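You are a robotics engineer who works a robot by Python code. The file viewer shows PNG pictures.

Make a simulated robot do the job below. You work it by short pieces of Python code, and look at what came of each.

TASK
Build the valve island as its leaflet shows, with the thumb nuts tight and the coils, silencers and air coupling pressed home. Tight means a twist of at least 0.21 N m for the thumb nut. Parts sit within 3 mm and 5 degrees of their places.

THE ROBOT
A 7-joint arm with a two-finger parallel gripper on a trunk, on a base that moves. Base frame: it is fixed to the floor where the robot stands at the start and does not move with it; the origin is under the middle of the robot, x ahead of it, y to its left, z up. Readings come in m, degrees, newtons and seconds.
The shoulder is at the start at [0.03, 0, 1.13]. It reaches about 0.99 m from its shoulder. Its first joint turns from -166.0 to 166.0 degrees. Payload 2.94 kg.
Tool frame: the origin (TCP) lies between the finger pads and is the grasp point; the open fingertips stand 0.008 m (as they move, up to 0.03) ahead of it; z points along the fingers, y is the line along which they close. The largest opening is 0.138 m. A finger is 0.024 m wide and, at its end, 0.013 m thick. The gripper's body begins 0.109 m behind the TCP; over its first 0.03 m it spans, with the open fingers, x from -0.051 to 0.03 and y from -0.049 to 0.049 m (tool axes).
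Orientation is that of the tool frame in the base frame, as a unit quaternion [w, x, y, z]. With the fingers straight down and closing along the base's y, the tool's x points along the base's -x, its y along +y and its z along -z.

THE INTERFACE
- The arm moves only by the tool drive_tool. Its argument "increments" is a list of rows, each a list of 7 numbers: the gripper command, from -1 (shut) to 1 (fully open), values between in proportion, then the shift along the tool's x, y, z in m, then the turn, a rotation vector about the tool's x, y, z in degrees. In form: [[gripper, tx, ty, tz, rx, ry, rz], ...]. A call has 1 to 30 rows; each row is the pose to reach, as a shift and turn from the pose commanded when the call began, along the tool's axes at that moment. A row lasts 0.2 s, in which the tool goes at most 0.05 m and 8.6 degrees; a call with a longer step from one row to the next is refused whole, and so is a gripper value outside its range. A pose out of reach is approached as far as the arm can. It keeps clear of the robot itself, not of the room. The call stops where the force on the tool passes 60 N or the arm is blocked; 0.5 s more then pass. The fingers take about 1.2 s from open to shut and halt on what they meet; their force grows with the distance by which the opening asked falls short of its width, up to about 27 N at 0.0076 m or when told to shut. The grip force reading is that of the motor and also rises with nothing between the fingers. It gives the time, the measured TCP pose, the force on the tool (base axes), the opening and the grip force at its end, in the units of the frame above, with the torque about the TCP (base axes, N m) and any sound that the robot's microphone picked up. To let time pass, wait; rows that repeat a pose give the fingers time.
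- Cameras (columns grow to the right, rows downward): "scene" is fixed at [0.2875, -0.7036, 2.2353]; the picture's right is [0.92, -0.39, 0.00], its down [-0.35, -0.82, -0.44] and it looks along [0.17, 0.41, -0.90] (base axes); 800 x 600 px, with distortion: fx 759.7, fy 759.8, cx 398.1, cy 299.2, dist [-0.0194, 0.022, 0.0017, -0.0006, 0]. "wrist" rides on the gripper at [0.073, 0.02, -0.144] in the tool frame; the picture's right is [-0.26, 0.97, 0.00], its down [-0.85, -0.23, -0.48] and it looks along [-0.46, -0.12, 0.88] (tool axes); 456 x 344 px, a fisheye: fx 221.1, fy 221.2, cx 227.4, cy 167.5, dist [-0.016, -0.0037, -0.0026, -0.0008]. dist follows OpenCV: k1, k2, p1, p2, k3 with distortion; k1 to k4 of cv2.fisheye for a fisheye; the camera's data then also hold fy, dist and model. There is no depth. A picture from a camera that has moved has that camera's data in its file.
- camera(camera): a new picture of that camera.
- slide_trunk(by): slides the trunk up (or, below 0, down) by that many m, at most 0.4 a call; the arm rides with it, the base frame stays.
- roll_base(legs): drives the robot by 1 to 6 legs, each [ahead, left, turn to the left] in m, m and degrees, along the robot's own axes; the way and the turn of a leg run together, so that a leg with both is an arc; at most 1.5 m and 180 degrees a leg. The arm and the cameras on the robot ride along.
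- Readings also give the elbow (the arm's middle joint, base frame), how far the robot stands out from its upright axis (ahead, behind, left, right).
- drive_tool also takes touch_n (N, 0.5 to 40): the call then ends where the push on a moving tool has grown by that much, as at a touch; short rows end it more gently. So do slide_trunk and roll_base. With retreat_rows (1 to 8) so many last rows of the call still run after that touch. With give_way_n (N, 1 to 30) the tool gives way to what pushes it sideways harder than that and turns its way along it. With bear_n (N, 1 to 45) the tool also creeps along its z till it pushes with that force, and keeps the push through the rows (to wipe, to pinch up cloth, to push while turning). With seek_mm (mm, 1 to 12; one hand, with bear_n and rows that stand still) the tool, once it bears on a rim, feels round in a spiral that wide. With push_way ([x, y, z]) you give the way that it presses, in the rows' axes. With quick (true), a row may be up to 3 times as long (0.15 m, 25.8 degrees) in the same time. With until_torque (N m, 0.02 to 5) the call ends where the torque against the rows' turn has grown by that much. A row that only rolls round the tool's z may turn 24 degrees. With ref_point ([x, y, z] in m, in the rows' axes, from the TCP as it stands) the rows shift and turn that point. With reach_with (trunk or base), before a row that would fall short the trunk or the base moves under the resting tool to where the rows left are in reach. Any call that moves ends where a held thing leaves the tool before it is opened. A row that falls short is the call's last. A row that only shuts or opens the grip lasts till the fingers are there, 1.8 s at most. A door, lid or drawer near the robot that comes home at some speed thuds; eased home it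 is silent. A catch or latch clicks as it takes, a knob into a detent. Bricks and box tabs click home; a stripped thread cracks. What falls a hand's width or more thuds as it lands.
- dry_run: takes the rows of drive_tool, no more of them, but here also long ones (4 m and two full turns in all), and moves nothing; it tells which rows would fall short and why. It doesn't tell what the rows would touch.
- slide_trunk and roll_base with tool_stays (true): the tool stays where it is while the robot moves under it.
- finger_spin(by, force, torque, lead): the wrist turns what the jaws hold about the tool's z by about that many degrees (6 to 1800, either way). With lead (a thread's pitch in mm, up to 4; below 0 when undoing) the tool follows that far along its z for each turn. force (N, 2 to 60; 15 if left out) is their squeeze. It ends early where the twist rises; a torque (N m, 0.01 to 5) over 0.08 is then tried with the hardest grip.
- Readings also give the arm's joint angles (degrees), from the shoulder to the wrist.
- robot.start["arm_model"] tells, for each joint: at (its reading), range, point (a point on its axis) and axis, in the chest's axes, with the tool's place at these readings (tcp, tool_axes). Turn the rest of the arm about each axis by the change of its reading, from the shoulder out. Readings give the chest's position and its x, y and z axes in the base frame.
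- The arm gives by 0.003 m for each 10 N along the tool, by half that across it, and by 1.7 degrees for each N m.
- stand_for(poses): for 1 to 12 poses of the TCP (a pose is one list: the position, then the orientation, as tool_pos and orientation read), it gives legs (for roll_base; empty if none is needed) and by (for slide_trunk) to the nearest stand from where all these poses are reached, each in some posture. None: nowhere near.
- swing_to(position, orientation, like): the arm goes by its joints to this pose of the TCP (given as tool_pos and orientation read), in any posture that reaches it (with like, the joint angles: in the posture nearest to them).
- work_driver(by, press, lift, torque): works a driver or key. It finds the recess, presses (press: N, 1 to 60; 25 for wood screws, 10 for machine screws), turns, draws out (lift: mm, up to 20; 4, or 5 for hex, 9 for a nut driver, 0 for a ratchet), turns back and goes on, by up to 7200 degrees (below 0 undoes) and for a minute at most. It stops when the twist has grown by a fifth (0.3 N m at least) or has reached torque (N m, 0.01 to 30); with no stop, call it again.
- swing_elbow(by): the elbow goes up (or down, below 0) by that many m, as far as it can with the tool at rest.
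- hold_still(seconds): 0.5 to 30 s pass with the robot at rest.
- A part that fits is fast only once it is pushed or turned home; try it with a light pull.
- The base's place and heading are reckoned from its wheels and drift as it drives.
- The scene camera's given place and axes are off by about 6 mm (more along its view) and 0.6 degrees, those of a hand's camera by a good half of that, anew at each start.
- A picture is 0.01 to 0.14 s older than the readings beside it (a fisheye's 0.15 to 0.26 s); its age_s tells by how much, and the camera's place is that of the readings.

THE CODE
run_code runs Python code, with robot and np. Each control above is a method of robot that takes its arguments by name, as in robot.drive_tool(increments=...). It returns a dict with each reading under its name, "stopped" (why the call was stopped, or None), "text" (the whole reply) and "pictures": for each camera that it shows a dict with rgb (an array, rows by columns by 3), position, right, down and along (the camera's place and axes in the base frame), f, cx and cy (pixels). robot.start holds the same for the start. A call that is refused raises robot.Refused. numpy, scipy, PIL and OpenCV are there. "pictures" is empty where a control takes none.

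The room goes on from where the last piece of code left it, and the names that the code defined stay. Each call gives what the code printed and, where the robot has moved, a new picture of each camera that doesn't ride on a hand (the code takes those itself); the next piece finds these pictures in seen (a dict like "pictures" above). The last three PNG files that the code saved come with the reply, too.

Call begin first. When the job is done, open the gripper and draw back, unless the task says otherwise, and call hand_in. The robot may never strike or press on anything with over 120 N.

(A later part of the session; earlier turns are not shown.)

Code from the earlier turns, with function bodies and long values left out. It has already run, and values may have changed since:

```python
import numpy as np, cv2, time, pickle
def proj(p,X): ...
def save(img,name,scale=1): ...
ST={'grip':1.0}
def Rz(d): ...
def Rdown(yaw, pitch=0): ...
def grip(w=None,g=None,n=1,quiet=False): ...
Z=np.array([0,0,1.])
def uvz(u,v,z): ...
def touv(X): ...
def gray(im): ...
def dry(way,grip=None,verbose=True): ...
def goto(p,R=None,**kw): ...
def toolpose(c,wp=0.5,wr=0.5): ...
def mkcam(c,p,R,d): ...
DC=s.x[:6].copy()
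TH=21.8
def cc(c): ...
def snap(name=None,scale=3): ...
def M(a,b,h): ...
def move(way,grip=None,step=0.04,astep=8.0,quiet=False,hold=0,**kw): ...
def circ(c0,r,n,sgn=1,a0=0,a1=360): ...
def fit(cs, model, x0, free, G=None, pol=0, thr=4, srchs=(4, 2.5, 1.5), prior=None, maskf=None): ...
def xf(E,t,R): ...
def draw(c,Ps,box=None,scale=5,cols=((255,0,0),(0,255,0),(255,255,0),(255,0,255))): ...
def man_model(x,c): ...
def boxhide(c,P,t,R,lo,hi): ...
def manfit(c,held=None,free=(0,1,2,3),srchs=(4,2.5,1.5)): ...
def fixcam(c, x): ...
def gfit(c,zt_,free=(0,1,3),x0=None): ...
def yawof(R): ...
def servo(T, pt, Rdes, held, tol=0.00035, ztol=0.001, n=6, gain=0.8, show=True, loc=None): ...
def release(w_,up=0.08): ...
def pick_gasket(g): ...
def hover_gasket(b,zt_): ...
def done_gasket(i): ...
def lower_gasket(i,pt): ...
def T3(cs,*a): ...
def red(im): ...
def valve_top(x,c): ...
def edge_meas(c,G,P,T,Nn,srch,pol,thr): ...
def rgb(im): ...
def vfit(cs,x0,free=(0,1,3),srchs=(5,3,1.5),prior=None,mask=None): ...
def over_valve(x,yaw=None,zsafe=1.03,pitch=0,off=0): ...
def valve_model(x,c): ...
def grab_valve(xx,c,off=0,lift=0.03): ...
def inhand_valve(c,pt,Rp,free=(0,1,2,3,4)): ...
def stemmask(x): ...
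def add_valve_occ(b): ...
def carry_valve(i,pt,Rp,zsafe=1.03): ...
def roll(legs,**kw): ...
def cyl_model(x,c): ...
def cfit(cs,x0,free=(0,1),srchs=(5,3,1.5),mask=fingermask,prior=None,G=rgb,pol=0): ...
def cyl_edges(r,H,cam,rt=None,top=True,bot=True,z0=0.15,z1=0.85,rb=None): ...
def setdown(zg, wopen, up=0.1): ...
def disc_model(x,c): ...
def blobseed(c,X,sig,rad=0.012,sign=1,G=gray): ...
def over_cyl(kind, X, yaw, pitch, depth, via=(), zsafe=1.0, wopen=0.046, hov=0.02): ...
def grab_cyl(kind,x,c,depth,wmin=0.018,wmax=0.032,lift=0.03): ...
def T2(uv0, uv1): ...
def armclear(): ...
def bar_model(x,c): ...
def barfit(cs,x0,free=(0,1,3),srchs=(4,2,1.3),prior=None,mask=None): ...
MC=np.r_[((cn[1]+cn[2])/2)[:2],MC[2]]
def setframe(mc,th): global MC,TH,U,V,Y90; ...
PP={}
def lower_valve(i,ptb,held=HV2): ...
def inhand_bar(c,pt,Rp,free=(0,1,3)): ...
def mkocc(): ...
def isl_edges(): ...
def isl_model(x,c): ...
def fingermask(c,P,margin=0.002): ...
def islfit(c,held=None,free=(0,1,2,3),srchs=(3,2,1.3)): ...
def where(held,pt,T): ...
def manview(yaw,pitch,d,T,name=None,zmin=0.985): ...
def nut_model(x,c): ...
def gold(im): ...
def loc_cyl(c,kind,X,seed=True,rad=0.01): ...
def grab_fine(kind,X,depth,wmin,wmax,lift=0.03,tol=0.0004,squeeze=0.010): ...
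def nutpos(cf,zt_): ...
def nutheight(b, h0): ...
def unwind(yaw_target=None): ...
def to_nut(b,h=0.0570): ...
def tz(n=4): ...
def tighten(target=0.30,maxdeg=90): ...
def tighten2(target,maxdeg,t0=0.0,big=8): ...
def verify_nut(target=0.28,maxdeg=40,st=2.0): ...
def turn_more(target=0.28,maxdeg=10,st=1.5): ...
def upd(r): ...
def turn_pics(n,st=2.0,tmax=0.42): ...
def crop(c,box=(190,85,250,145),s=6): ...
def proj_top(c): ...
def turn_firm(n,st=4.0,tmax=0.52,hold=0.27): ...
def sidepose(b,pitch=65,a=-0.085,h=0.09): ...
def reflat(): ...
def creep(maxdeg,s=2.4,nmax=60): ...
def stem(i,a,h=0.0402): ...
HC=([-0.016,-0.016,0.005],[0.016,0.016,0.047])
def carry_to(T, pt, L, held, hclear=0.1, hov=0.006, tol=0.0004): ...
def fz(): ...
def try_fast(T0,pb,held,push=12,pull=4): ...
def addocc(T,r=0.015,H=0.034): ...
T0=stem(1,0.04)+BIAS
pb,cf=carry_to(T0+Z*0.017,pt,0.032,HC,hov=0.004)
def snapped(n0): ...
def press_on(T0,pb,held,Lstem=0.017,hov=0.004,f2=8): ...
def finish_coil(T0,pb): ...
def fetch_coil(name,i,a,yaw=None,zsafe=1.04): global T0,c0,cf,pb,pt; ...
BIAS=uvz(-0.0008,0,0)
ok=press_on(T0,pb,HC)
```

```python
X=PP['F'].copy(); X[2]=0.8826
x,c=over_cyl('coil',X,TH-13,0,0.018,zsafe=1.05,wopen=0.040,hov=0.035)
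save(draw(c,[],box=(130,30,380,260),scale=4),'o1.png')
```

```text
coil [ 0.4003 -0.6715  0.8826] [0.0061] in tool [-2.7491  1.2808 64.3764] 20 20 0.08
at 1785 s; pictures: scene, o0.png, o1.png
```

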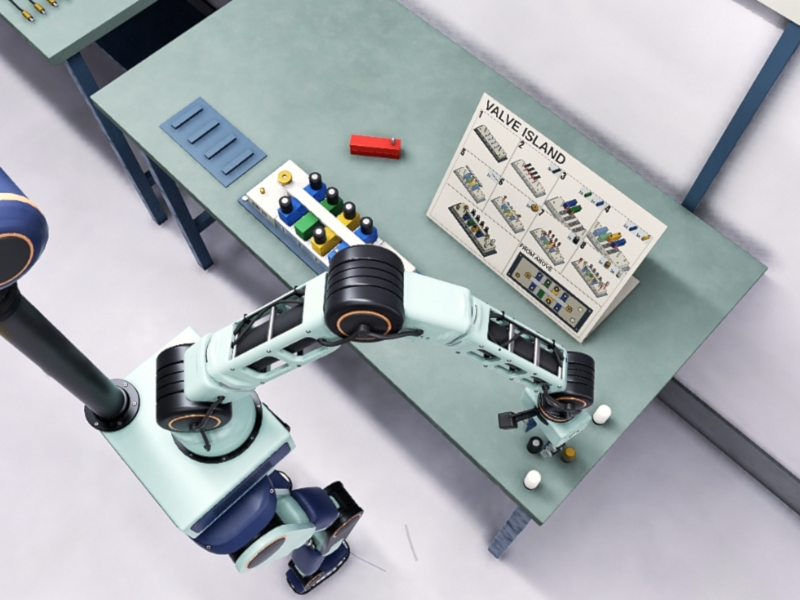

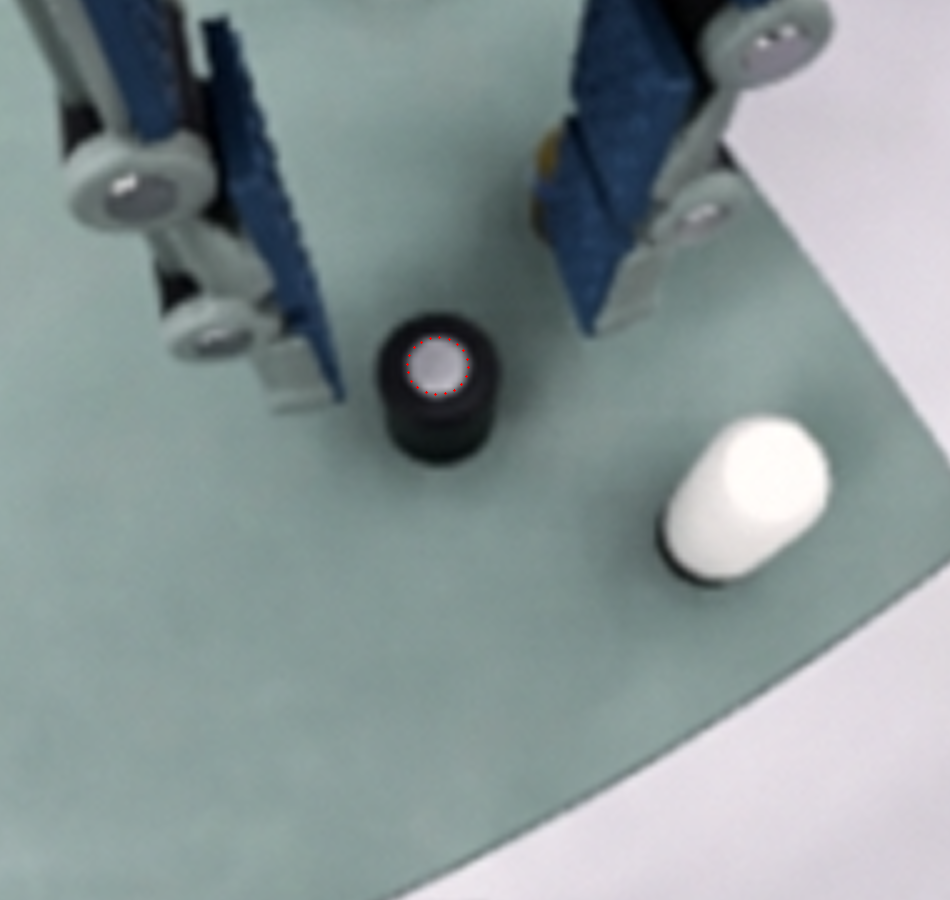

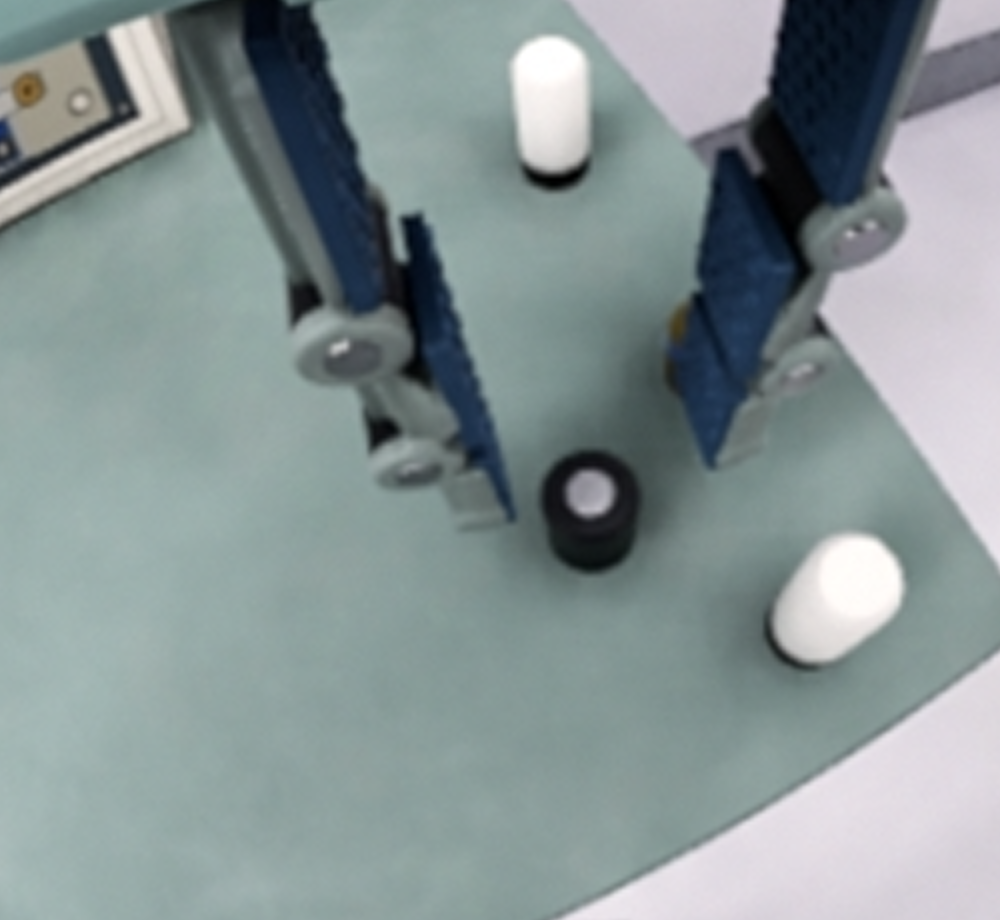

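```python
pt,c0=grab_fine('coil',x[:3],0.018,0.022,0.029)
T0=stem(3,-0.04)+BIAS
pb,cf=carry_to(T0+Z*0.017,pt,0.032,HC,hov=0.004,hclear=0.105,tol=0.0005)
ok=press_on(T0,pb,HC); print(ok)
if ok: finish_coil(T0,pb)
```

```text
q [ 0.2  -1.26  1.87]
  q [ 0.1  -1.19  0.47]
  q [ 0.59  0.24 -0.75]
  q [0.02 1.09 0.1 ]
t=1793.2 uvz=[ 0.3993 -0.6703  0.8947] F=[-0.2 -0.7  0.1] T=[ 0.05 -0.01  0.01] w=0.0259 gf=27.0 | mean force: [-0.09, 0.34, -0.08] 
top in tool [-0.1  -0.02 12.1 ] 20 0.05
lifted [-0.08 -0.03 12.1 ]
 e [ -1.19   0.13 -10.29] rot [-0.07 -0.16  0.07] fit [-0.2 -0.6  1. ] 101 0.12
 e [ 1.14  0.14 -1.42] rot [ 0.01 -0.09  0.1 ] fit [-0.  -0.5  0.9] 100 0.08
 e [ 1.01  0.14 -0.22] rot [-0.05 -0.12  0.07] fit [ 0.3 -0.4  0.4] 101 0.09
 e [ 0.28 -0.58  0.04] rot [-0.05 -0.09  0.09] fit [-1.2 -0.7  0.5] 107 0.11
 e [-0.5   0.23  0.29] rot [-0.07 -0.11  0.09] fit [ 0.1 -0.5  1.7] 98 0.07
 e [ 0.27 -0.62  0.41] rot [-0.06 -0.07  0.07] fit [ 0.4 -0.8 -0.1] 106 0.1
 part-target mm [ 0.08 -0.03 11.72] yaw -0.05 F [ 0.3  0.2 -0.3] T [-0.01 -0.01  0.02] 98
  SOUND 1814.8 heard: snap
t=1814.8 uvz=[ 0.3963 -0.1559  0.9791] F=[-0.7 -0.3 -0.8] T=[-0.02  0.01 -0.02] w=0.0259 gf=26.9 | heard: snap ; stopped in row 16: TOUCH 
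 part-target mm [ 0.14 -0.49  0.2 ] yaw -0.1 F [ 0.  -0.3  0.1] T [-0.04 -0.02 -0.03] 96
True
t=1817.8 uvz=[ 0.3963 -0.1559  0.9791] F=[ 0.3 -0.2 -0.3] T=[-0.01 -0.03 -0.01] w=0.0259 gf=27.2 | stopped in row 10: TOUCH 
 push [ 0.4 -0.5 -0.1] stop
 part-target mm [ 0.07 -0.55  0.19] yaw -0.1 F [ 1.5 -1.8 -0.4] T [-0.08 -0.05 -0.06] 96
 pull [ 2.3 -0.2 -5.8] 4
 part-target mm [ 0.   -0.51  0.36] yaw -0.08 F [ 2.6 -0.4 -6. ] T [ 0.   -0.02  0.01] 94
coil at [-40.56 -74.03  72.2 ]
at 1827 s; pictures: scene, o1.png, o0.png
```

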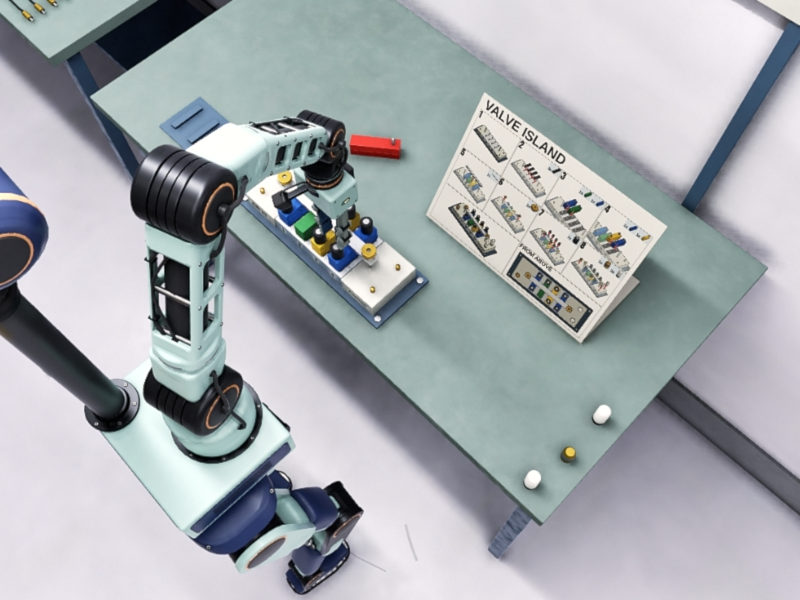

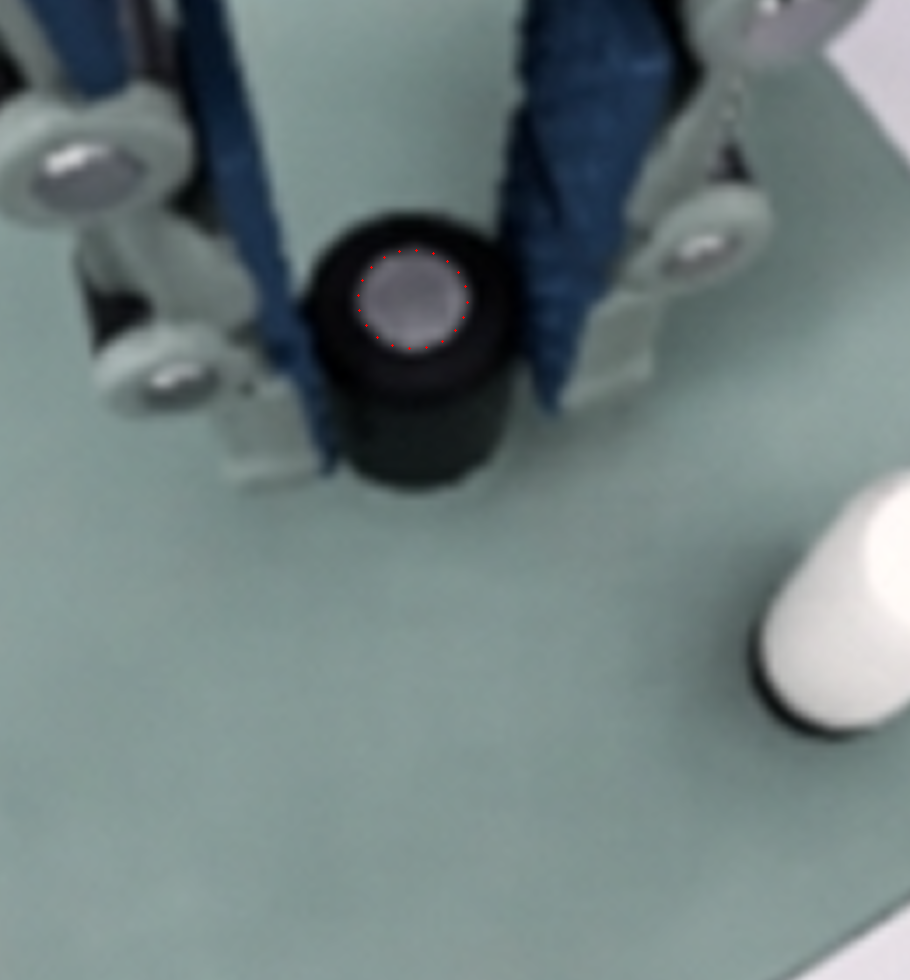

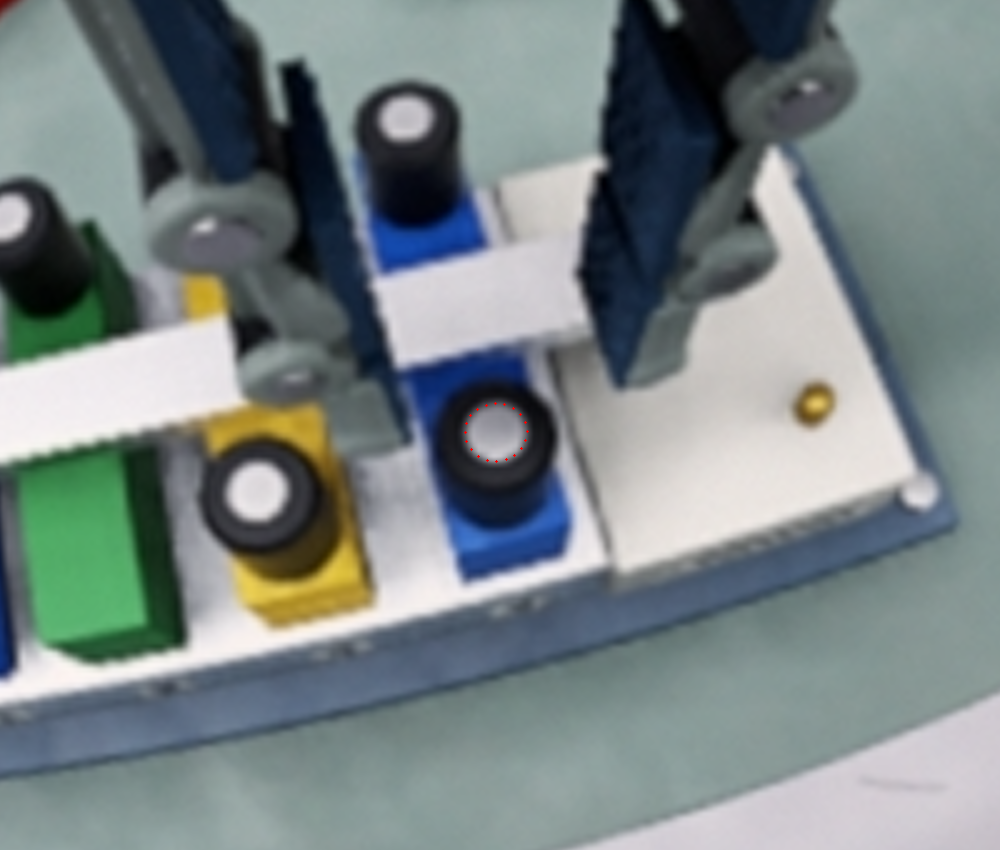

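```python
grip(0.05,quiet=True)
goto(np.r_[ST['cp'][:2],1.05],quiet=True)
NIP={'in':(-0.035,0.165),'eb':(0.035,-0.165),'ef':(-0.035,-0.165)}
cn=[]
for a in (0.035,-0.03):
    goto(M(a,-0.175,0.15),Rdown(TH),quiet=True); goto(M(a,-0.185,0.085),Rdown(TH),quiet=True,step=0.02)
    c=snap(); x,info=islfit(c); cf=fixcam(c,x); cn.append(cf); print(info['n'],info['mad'])
    goto(M(a,-0.175,0.15),Rdown(TH),quiet=True)
ims=[]
for cf in cn:
    Es=np.vstack([xf(circ([0,0,0],0.005,16,1),M(*NIP[k],0),Rz(TH)) for k in ('eb','ef')]); Et=np.vstack([xf(circ([0,0,0],0.002,6,1),M(*NIP[k],0.012),Rz(TH)) for k in ('eb','ef')])
    ims.append(draw(cf,[Es,Et],box=(190,70,290,220),scale=7))
save(np.hstack(ims),'o0.png')
X=PP['coupl'].copy()
way=[(np.r_[ST['cp'][:2],1.04],None),(np.r_[X[:2],1.04],Rdown(TH)),(X+Z*0.062,Rdown(TH))]; assert dry(way,verbose=False); grip(0.042,quiet=True); move(way,quiet=True)
cc=snap(); save(draw(cc,[xf(circ([0,0,0],0.009,16,1),X,Rz(TH)),xf(circ([0,0,0],0.011,16,1),np.r_[X[:2],0.8505],Rz(TH))],box=(190,90,260,170),scale=12),'o1.png')
```

```text
61 0.08879747789008119
80 0.12750883955082232
at 1840 s; pictures: scene, o0.png, o1.png
```

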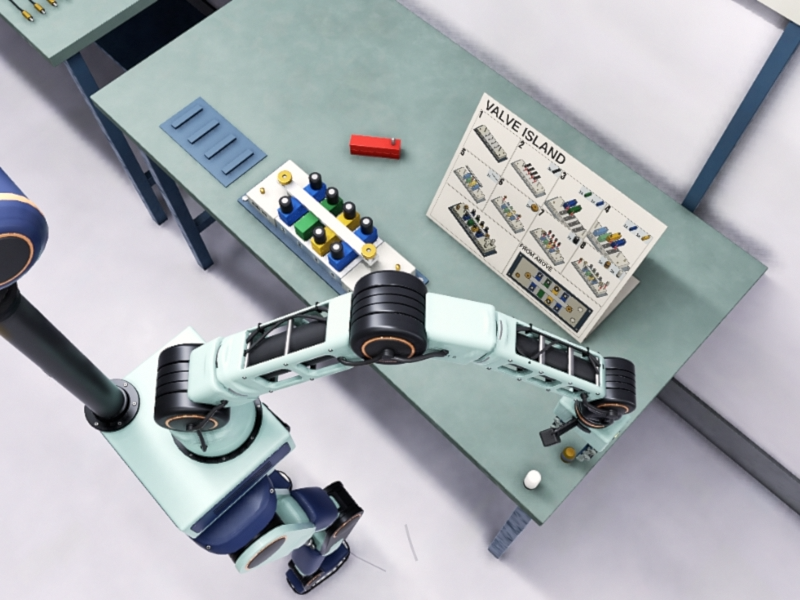

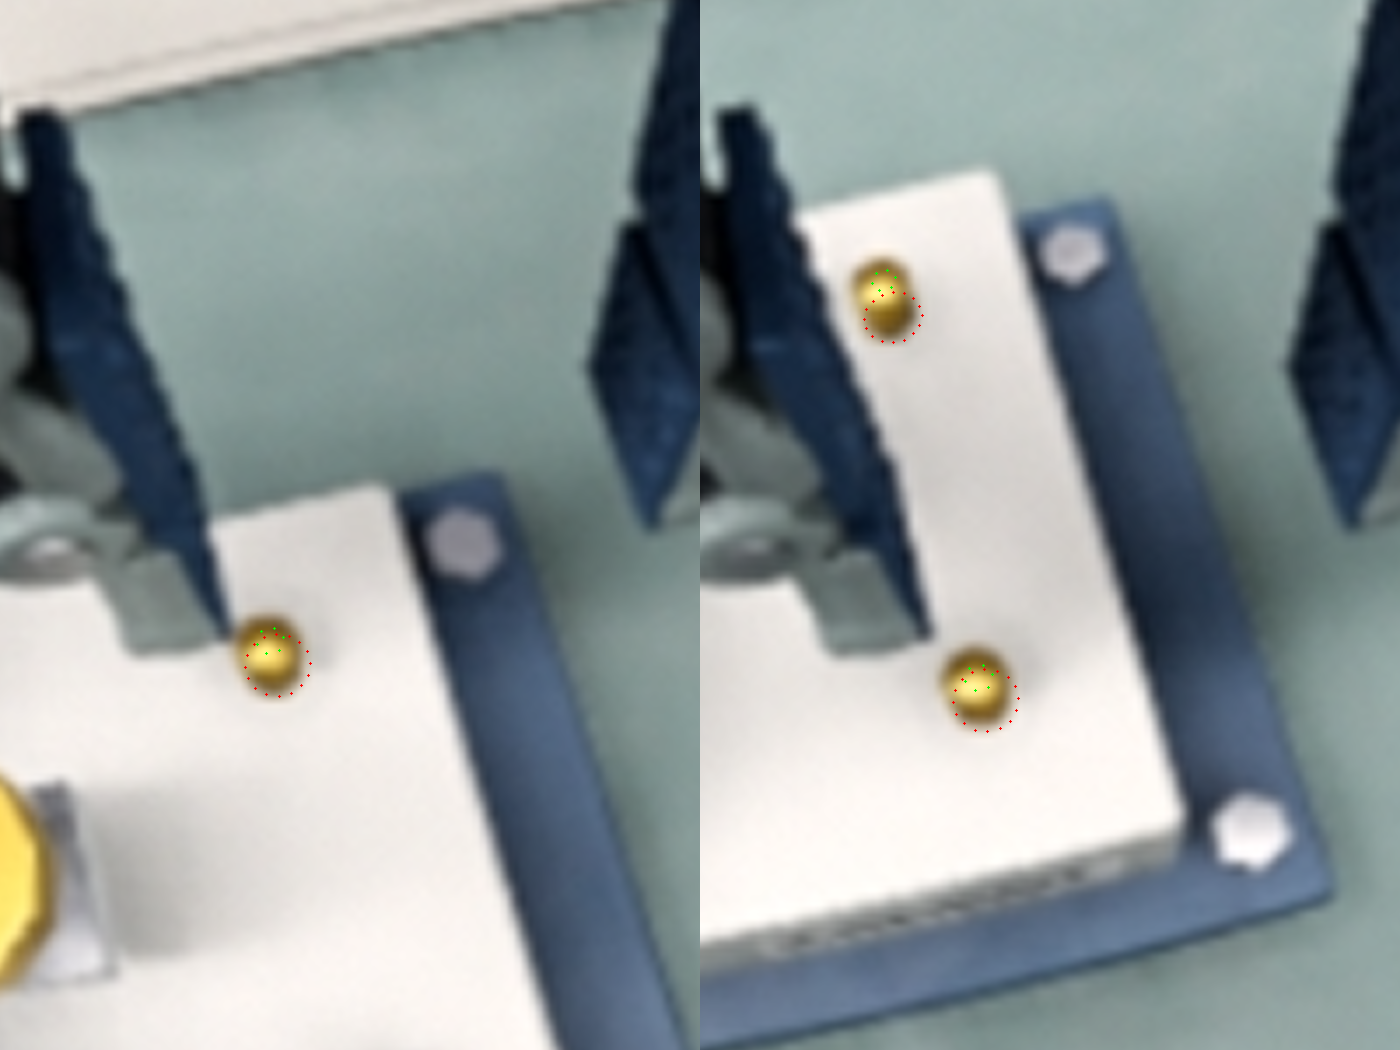

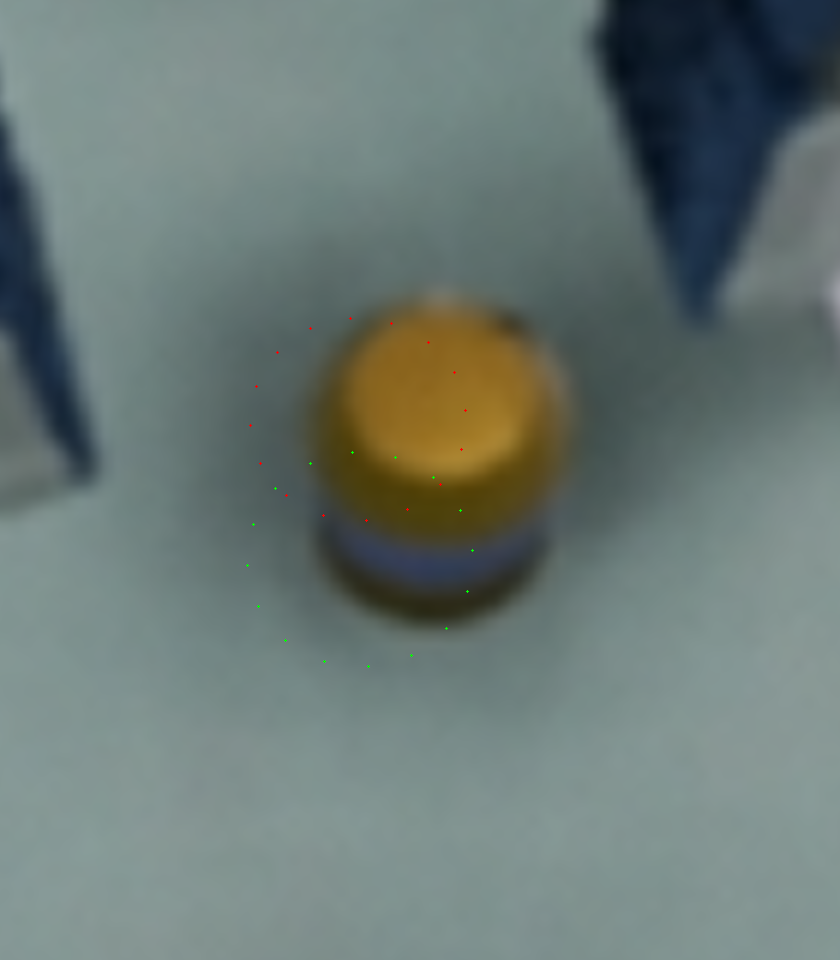

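```python
X=X+uvz(0.0005,-0.0073,0)
cs=[cc]
goto(X+uvz(-0.05,0,0.075),Rdown(TH),quiet=True,step=0.02); cs.append(snap())
goto(X+uvz(-0.045,0,0.075),Rdown(TH,25),quiet=True,step=0.02); cs.append(snap())
goto(X+uvz(0,0,0.062),Rdown(TH),quiet=True,step=0.02); cs.append(snap())
def cbox(c,P,hw=30,hh=36):
    u=proj(c,np.array([P]))[0]; return (int(u[0]-hw),int(u[1]-hh),int(u[0]+hw),int(u[1]+hh))
ims=[draw(c,[xf(circ([0,0,0],0.008,16,1),X,Rz(TH)),xf(circ([0,0,0],0.011,16,1),np.r_[X[:2],0.8505],Rz(TH))],box=cbox(c,X-Z*0.02),scale=8) for c in cs[1:]]
save(np.hstack(ims),'o1.png')
```

```text
Traceback (most recent call last):
  File "code139", line 3, in <module>
    goto(X+uvz(-0.05,0,0.075),Rdown(TH),quiet=True,step=0.02); cs.append(snap())
                                                                         ~~~~^^
  File "code23", line 8, in snap
    upd(robot.hold_still(seconds=0.5)); c=cc(wrist(wait=0.05))
                                          ~~^^^^^^^^^^^^^^^^^^
TypeError: 'dict' object is not callable
at 1841 s; pictures: scene
```

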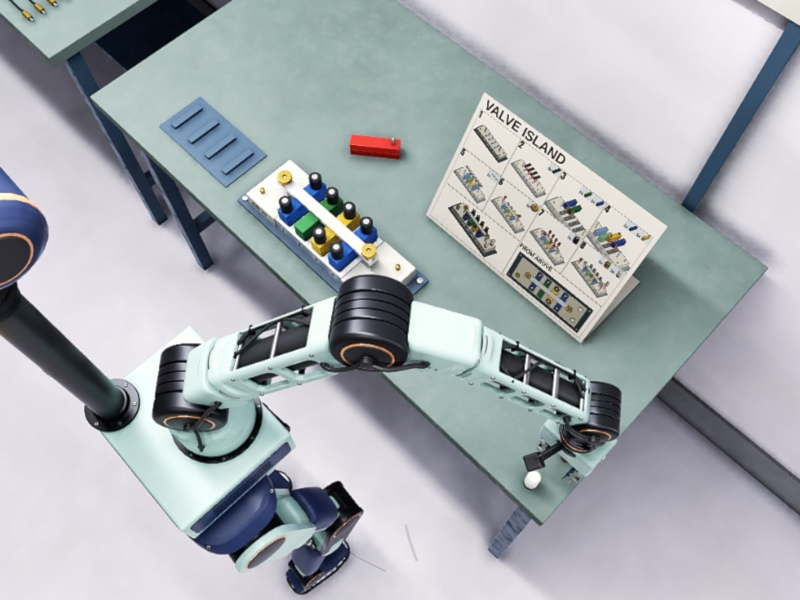

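```python
c_first=cc
import linecache,gc,types
found=[]
for k,v in list(linecache.cache.items()):
    if k.startswith('code') and len(v)==4:
        txt=''.join(v[2])
        if 'def cc(' in txt or 'cc=lambda' in txt: found.append((k,txt))
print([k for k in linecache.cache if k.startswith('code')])
for k,t in found: print(k); print(t)
print([o for o in gc.get_objects() if isinstance(o,types.FunctionType) and o.__name__=='cc'])
```

```text
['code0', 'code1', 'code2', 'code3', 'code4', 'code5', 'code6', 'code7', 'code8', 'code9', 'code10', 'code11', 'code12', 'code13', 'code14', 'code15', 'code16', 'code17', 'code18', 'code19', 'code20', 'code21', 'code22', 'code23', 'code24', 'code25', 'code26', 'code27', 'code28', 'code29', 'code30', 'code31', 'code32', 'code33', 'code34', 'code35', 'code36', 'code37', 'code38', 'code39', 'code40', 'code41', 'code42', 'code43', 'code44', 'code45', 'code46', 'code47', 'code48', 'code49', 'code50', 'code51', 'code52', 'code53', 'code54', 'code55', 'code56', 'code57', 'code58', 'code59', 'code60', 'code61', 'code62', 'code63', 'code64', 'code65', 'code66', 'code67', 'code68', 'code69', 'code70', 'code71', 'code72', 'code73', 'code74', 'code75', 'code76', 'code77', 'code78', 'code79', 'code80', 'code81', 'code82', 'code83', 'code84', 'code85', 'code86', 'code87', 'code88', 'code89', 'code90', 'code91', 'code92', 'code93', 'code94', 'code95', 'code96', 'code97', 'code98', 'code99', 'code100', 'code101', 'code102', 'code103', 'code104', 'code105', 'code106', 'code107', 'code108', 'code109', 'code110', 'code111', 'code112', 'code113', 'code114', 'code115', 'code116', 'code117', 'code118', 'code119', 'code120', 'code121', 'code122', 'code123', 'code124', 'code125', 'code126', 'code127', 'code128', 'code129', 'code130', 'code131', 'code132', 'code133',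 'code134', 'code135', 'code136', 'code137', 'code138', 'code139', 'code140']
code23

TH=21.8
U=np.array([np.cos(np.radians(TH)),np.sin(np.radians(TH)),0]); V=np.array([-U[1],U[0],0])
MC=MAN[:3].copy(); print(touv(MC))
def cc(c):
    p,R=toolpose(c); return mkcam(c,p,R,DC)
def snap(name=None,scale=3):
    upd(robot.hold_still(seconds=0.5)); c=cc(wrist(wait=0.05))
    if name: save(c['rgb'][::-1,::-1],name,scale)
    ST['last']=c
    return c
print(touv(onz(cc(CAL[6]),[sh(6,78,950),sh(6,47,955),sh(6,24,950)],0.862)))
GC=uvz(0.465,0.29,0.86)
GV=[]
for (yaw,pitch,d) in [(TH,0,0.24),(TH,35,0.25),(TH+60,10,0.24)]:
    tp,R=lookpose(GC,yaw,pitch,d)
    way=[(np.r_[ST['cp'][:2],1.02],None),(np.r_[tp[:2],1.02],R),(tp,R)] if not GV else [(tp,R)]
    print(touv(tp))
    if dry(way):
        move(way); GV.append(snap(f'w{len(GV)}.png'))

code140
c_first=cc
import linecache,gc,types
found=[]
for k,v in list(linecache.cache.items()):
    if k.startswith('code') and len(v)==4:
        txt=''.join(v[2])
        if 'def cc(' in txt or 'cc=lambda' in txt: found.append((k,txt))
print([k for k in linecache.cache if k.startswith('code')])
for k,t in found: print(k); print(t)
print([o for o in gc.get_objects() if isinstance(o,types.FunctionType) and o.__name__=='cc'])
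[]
at 1841 s; pictures: none, as the robot has not moved
```

```python
def cc(c):
    p,R=toolpose(c); return mkcam(c,p,R,DC)
cs=[c_first,snap()]
goto(X+uvz(-0.045,0,0.075),Rdown(TH,25),quiet=True,step=0.02); cs.append(snap())
goto(X+uvz(0,0,0.075),Rdown(TH),quiet=True,step=0.02); goto(X+uvz(0,0,0.062),Rdown(TH),quiet=True,step=0.02); cs.append(snap())
def cbox(c,P,hw=30,hh=36):
    u=proj(c,np.array([P]))[0]; return (int(u[0]-hw),int(u[1]-hh),int(u[0]-hw)+2*hw,int(u[1]-hh)+2*hh)
ims=[draw(c,[xf(circ([0,0,0],0.008,16,1),X,Rz(TH)),xf(circ([0,0,0],0.011,16,1),np.r_[X[:2],0.8505],Rz(TH))],box=cbox(c,X-Z*0.02),scale=8) for c in cs[1:]]
save(np.hstack(ims),'o1.png')
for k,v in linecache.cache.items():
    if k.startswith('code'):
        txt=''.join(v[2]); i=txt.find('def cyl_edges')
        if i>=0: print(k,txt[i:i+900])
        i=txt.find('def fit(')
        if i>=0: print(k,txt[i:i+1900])
```

```text
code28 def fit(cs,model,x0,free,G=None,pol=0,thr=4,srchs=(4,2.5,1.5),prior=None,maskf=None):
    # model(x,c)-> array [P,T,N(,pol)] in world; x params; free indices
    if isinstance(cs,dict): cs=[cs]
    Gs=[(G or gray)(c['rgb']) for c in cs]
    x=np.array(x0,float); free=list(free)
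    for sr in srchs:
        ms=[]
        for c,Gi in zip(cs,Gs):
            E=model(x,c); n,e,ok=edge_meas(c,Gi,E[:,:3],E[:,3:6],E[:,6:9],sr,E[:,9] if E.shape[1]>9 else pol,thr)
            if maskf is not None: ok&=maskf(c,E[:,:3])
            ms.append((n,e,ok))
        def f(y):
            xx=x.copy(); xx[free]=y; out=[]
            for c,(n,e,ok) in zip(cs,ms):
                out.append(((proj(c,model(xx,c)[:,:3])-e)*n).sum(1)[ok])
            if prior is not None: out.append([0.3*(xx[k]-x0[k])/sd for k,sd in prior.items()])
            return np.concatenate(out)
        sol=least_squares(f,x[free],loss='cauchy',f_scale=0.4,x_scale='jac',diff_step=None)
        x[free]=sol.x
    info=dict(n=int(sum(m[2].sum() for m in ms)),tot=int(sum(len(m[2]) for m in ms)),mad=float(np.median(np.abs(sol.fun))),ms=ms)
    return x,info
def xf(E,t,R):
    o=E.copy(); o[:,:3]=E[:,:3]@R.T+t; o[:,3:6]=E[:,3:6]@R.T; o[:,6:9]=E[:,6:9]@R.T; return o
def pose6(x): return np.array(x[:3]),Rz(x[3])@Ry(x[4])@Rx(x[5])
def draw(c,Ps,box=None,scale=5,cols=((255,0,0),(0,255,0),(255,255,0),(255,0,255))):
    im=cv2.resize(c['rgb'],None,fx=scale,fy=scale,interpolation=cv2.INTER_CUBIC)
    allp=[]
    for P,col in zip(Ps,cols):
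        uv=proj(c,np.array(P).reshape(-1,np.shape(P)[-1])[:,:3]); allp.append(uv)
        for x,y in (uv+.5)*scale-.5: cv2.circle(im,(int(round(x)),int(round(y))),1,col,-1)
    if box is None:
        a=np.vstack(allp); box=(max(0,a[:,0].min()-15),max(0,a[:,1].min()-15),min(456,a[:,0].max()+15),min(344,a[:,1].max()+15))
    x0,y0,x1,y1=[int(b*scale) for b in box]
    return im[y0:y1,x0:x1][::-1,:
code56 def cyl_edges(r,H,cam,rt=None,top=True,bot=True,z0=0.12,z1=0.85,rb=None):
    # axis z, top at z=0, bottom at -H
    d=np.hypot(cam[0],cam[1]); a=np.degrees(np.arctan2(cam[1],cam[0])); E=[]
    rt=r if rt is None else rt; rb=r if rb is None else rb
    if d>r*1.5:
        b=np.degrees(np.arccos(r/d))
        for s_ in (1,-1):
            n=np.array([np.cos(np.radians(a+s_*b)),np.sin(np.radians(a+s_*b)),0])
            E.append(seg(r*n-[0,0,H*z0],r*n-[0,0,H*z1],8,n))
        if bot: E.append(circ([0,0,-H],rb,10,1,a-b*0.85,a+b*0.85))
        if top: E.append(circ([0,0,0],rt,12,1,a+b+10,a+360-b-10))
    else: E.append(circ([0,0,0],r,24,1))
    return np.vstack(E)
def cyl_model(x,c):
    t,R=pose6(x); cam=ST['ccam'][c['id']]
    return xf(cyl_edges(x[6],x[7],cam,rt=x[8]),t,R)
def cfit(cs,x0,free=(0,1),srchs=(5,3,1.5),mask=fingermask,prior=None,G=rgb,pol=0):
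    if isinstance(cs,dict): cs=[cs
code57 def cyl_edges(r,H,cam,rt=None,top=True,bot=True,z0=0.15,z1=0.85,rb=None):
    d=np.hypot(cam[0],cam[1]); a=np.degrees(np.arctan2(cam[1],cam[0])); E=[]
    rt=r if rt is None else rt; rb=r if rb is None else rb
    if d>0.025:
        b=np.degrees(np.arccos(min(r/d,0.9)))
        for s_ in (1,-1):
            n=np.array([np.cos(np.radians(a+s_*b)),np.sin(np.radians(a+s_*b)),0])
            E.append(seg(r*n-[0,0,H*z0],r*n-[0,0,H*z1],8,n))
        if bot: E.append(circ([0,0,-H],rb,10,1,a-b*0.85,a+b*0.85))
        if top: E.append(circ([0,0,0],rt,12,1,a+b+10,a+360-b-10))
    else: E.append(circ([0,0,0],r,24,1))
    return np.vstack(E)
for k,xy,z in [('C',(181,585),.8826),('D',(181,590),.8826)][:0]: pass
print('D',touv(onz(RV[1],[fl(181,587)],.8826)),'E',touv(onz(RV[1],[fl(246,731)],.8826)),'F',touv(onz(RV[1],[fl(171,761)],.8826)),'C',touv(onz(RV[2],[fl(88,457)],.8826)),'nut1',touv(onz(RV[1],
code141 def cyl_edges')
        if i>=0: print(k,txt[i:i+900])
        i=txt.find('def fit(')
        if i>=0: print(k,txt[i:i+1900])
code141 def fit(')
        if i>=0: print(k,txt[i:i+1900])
at 1846 s; pictures: scene, o1.png
```

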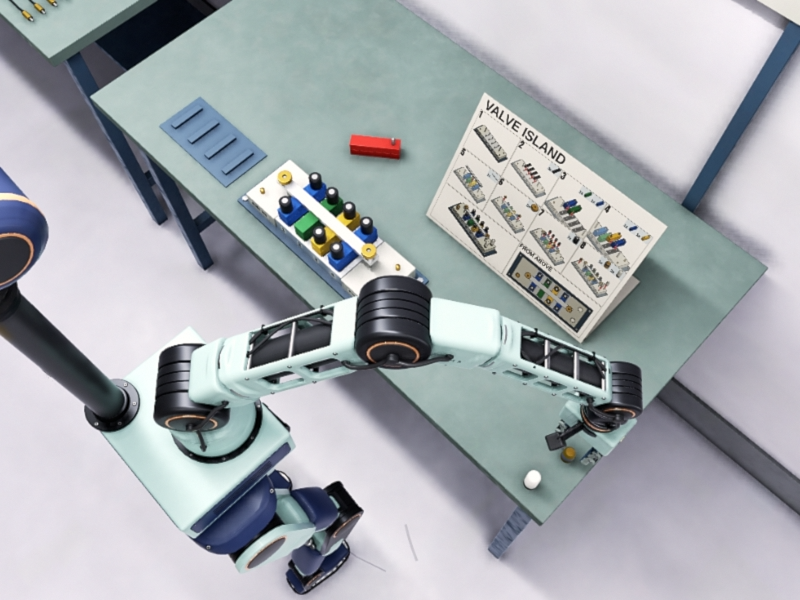

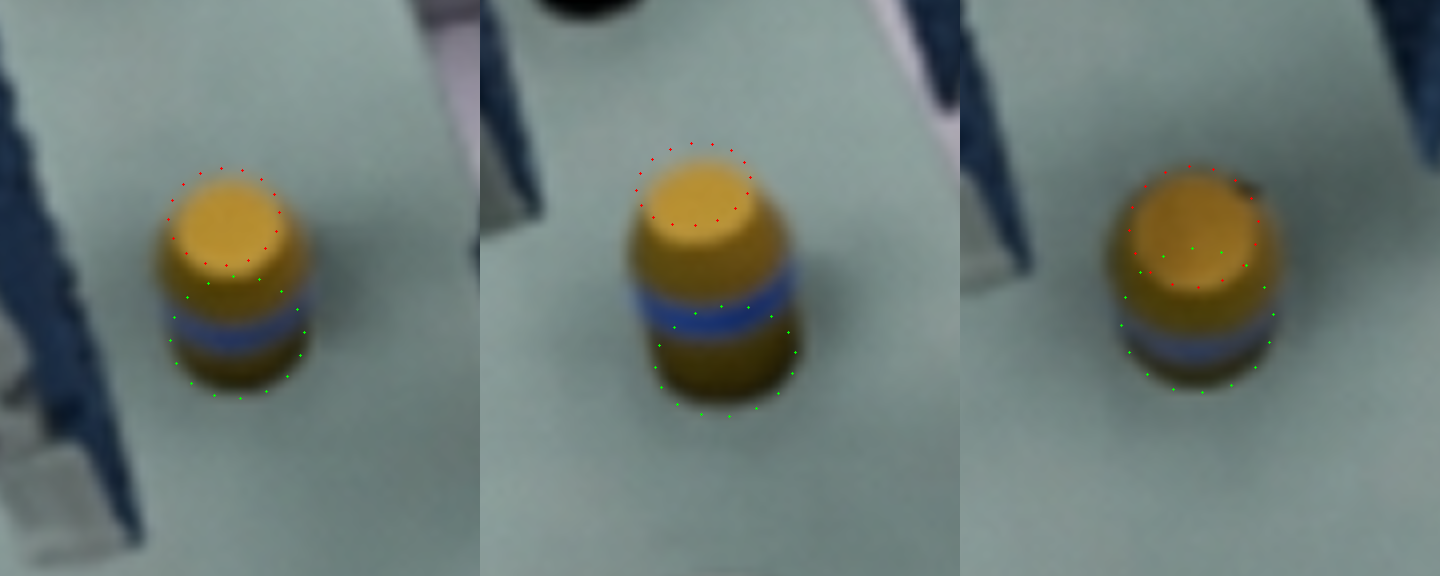

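```python
red=lambda im: (np.asarray(im,float)[...,0]*1.0-0.5*np.asarray(im,float)[...,2])
print(type(gray(cs[0]['rgb'])),gray(cs[0]['rgb']).shape,gray(cs[0]['rgb']).max())
x0=np.r_[X[:2]+uvz(0.001,-0.0005,0)[:2],0.8865,0,0,0,0.0078]
xt,info=fit(cs,disc_model,x0,(0,1,2,6),G=red,pol=-1,thr=4,srchs=(2.5,1.5,1.2)); print(touv(xt[:3]),xt[6],info['n'],info['mad'])
def bot_model(x,c):
    t=np.array(x[:3]); cam=np.array(c['position'])-t; a=np.degrees(np.arctan2(cam[1],cam[0]))
    return xf(circ([0,0,0],x[6],14,1,a-65,a+65),t,np.eye(3))
xb,info=fit(cs,bot_model,np.r_[xt[:2],0.8505,0,0,0,0.0115],(2,6),pol=1,thr=4,srchs=(2.5,1.5,1.2)); print(touv(xb[:3]),xb[6],info['n'],info['mad'])
ims=[draw(c,[disc_model(xt,c),bot_model(xb,c)],box=cbox(c,X-Z*0.02),scale=8) for c in cs[1:]]
save(np.hstack(ims),'o1.png')
for c in cs:
    x1,info=fit(c,disc_model,xt,(0,1,6),G=red,pol=-1,thr=4,srchs=(2.5,1.5)); print(touv(x1[:3]),x1[6])
```

```text
<class 'numpy.ndarray'> (344, 456) 250.9
[ 0.4291 -0.7258  0.8853] 0.007918379802288098 80 0.21657724050814683
[ 0.4291 -0.7258  0.8523] 0.011819754263104273 56 0.1901661065193211
[ 0.4298 -0.726   0.8853] 0.007954134964601813
[ 0.4288 -0.726   0.8853] 0.007985677049197785
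[ 0.4292 -0.7259  0.8853] 0.007839187465927771
[ 0.429  -0.7256  0.8853] 0.007906185714217135
at 1846 s; pictures: o1.png
```

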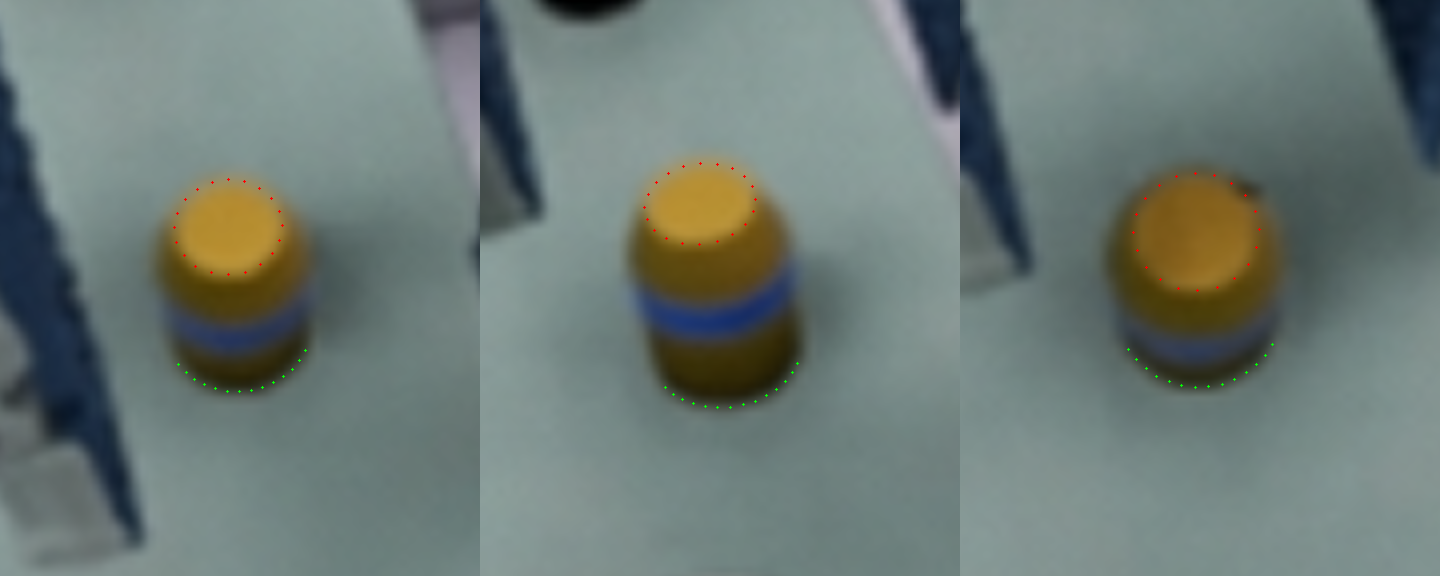

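```python
_loc2=loc_cyl
def loc_cyl(c,kind,X,seed=True,rad=0.01):
    if kind=='coupl':
        x,info=fit(c,disc_model,np.r_[X,0,0,0,0.0079],(0,1,6),G=red,pol=-1,thr=4,srchs=(3,2,1.3) if seed else (2.2,1.4)); return x,info,disc_model(x,c)
    return _loc2(c,kind,X,seed,rad)
XC=xt[:3].copy()
pt,c0=grab_fine('coupl',XC,0.024,0.020,0.028)
def nip_model(x,c):
    t=np.array(x[:3]); r,H=x[6],x[7]; ctr=t+Z*(H-r); cam=np.array(c['position'])
    d=cam-t; a=np.degrees(np.arctan2(d[1],d[0]))
    E=[xf(circ([0,0,0],r,8,1,a-70,a+70),t,np.eye(3))]
    w=(cam-ctr)/np.linalg.norm(cam-ctr); e1=Z-w*(w@Z); e1/=np.linalg.norm(e1); e2=np.cross(w,e1)
    E.append(xf(circ([0,0,0],r,12,1,-90,90),ctr,np.c_[e1,e2,w]))
    return np.vstack(E)
blue=lambda im: np.asarray(im,float)[...,2]
for k,use in (('eb',cn),('ef',cn[1:])):
    x,info=fit(use,nip_model,np.r_[M(*NIP[k],0),0,0,0,0.005,0.012],(0,1,6,7) if k=='eb' else (0,1,6),G=blue,pol=1,thr=6,srchs=(2.5,1.5),maskf=fingermask)
    print(k,(touv(x[:3]-MC)*1000).round(2),x[6:],info['n'],info['mad'])
```

```text
q [0.41 1.51 0.43]
  q [-1.05  0.17  0.91]
  q [ 0.26  0.11 -0.12]
t=1853.8 uvz=[ 0.4296 -0.7259  0.8912] F=[ 0.2 -1.2  0.2] T=[-0.03 -0.01  0.03] w=0.024 gf=26.8 | mean force: [0.0, -0.11, 0.2] 
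top in tool [ 0.42 -0.13  5.78] 19 0.13
lifted [0.83 0.13 5.78]
eb [  34.96 -164.35    0.  ] [0.0044 0.015 ] 30 0.12184171919334248
ef [ -33.84 -164.19    0.  ] [0.0049 0.012 ] 18 0.11566157052393754
at 1857 s; pictures: scene, o1.png
```

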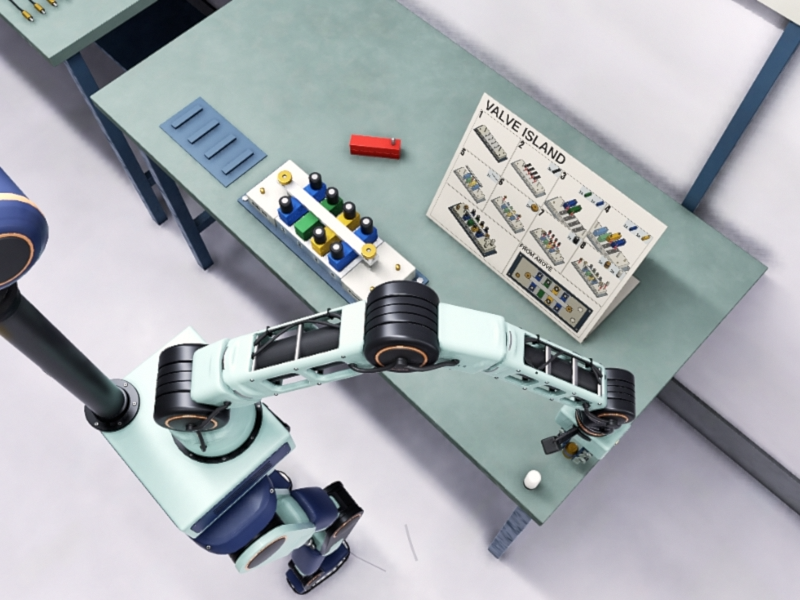

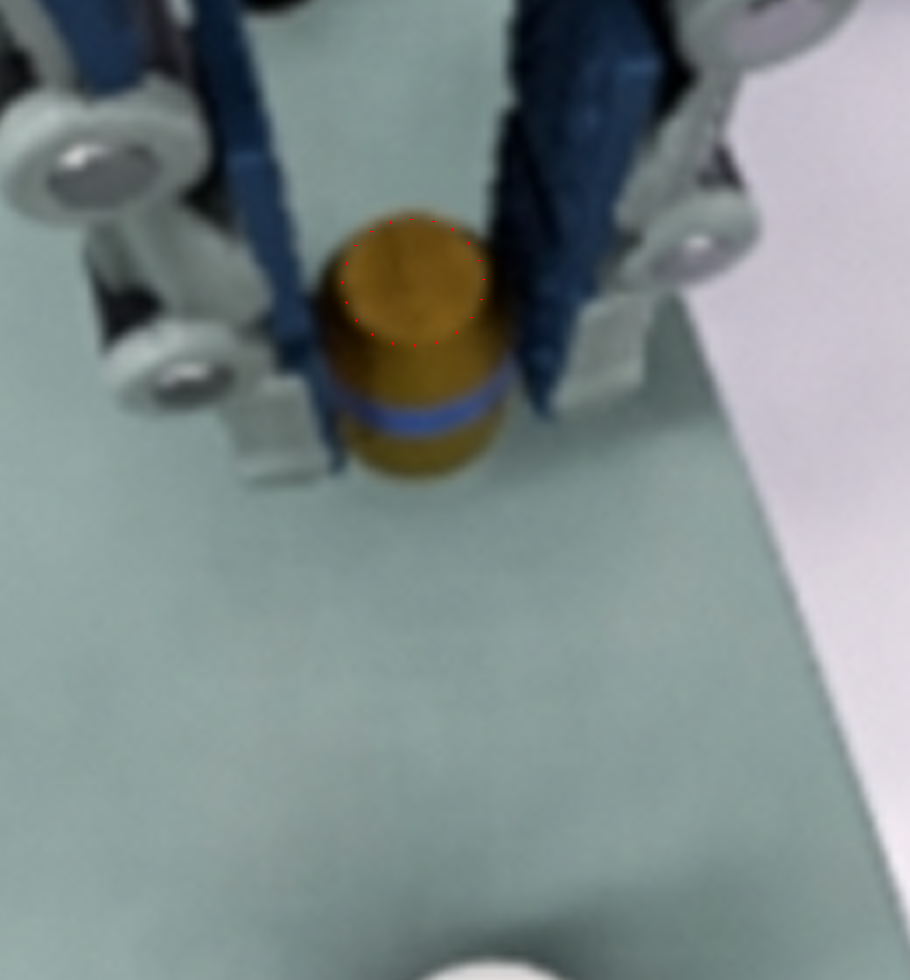

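```python
c=snap(); P0=c['P']+c['Rt']@pt
xb,info=fit(c,bot_model,np.r_[P0-Z*0.033,0,0,0,0.0118],(0,1),G=blue,pol=1,thr=4,srchs=(2.5,1.5,1.2)); print('bottom in tool',(c['Rt'].T@(xb[:3]-c['P'])*1000).round(2),info['n'],info['mad'])
pt=np.array([0.0004,0.0,pt[2]]); pb=pt+[0,0,0.0345]
HK=([-0.015,-0.015,0.0],[0.015,0.015,0.043])
RK=Rdown(TH-25); TN=M(*NIP['in'],0)
tp=TN-RK@pb; z=MC[2]+0.11+pb[2]
way=[(np.r_[ST['cp'][:2],z],None),(np.r_[tp[:2],z],RK),(tp+Z*0.065,RK)]
assert dry(way); move(way,step=0.03)
c=snap(); x,info=islfit(c,HK); cf=fixcam(c,x); print(info['n'],info['mad'],(touv(x[:3]-MC)*1000).round(1))
xn,info=fit(cf,nip_model,np.r_[TN,0,0,0,0.0044,0.015],(0,1),G=blue,pol=1,thr=6,srchs=(2.5,1.5),maskf=lambda c,P:fingermask(c,P)&~boxhide(c,P,c['P'],c['Rt'],[-0.012,-0.012,0.0],[0.012,0.012,0.041]))
print((touv(xn[:3]-MC)*1000).round(2),info['n'],info['mad'])
save(draw(cf,[nip_model(xn,cf)],box=(130,60,330,240),scale=5),'o0.png')
```

```text
bottom in tool [ 0.22 -0.11 38.78] 13 0.0944289285849259
every row is in reach
t=1864.8 uvz=[0.402  0.083  0.9991] F=[-0.8 -0.1 -0.1] T=[ 0.01  0.01 -0.01] w=0.024 gf=27.3 |  
65 0.1290739971643584 [0.  1.5 1. ]
[-34.43 164.18   0.  ] 20 0.17549716117198824
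at 1865 s; pictures: scene, o0.png
```

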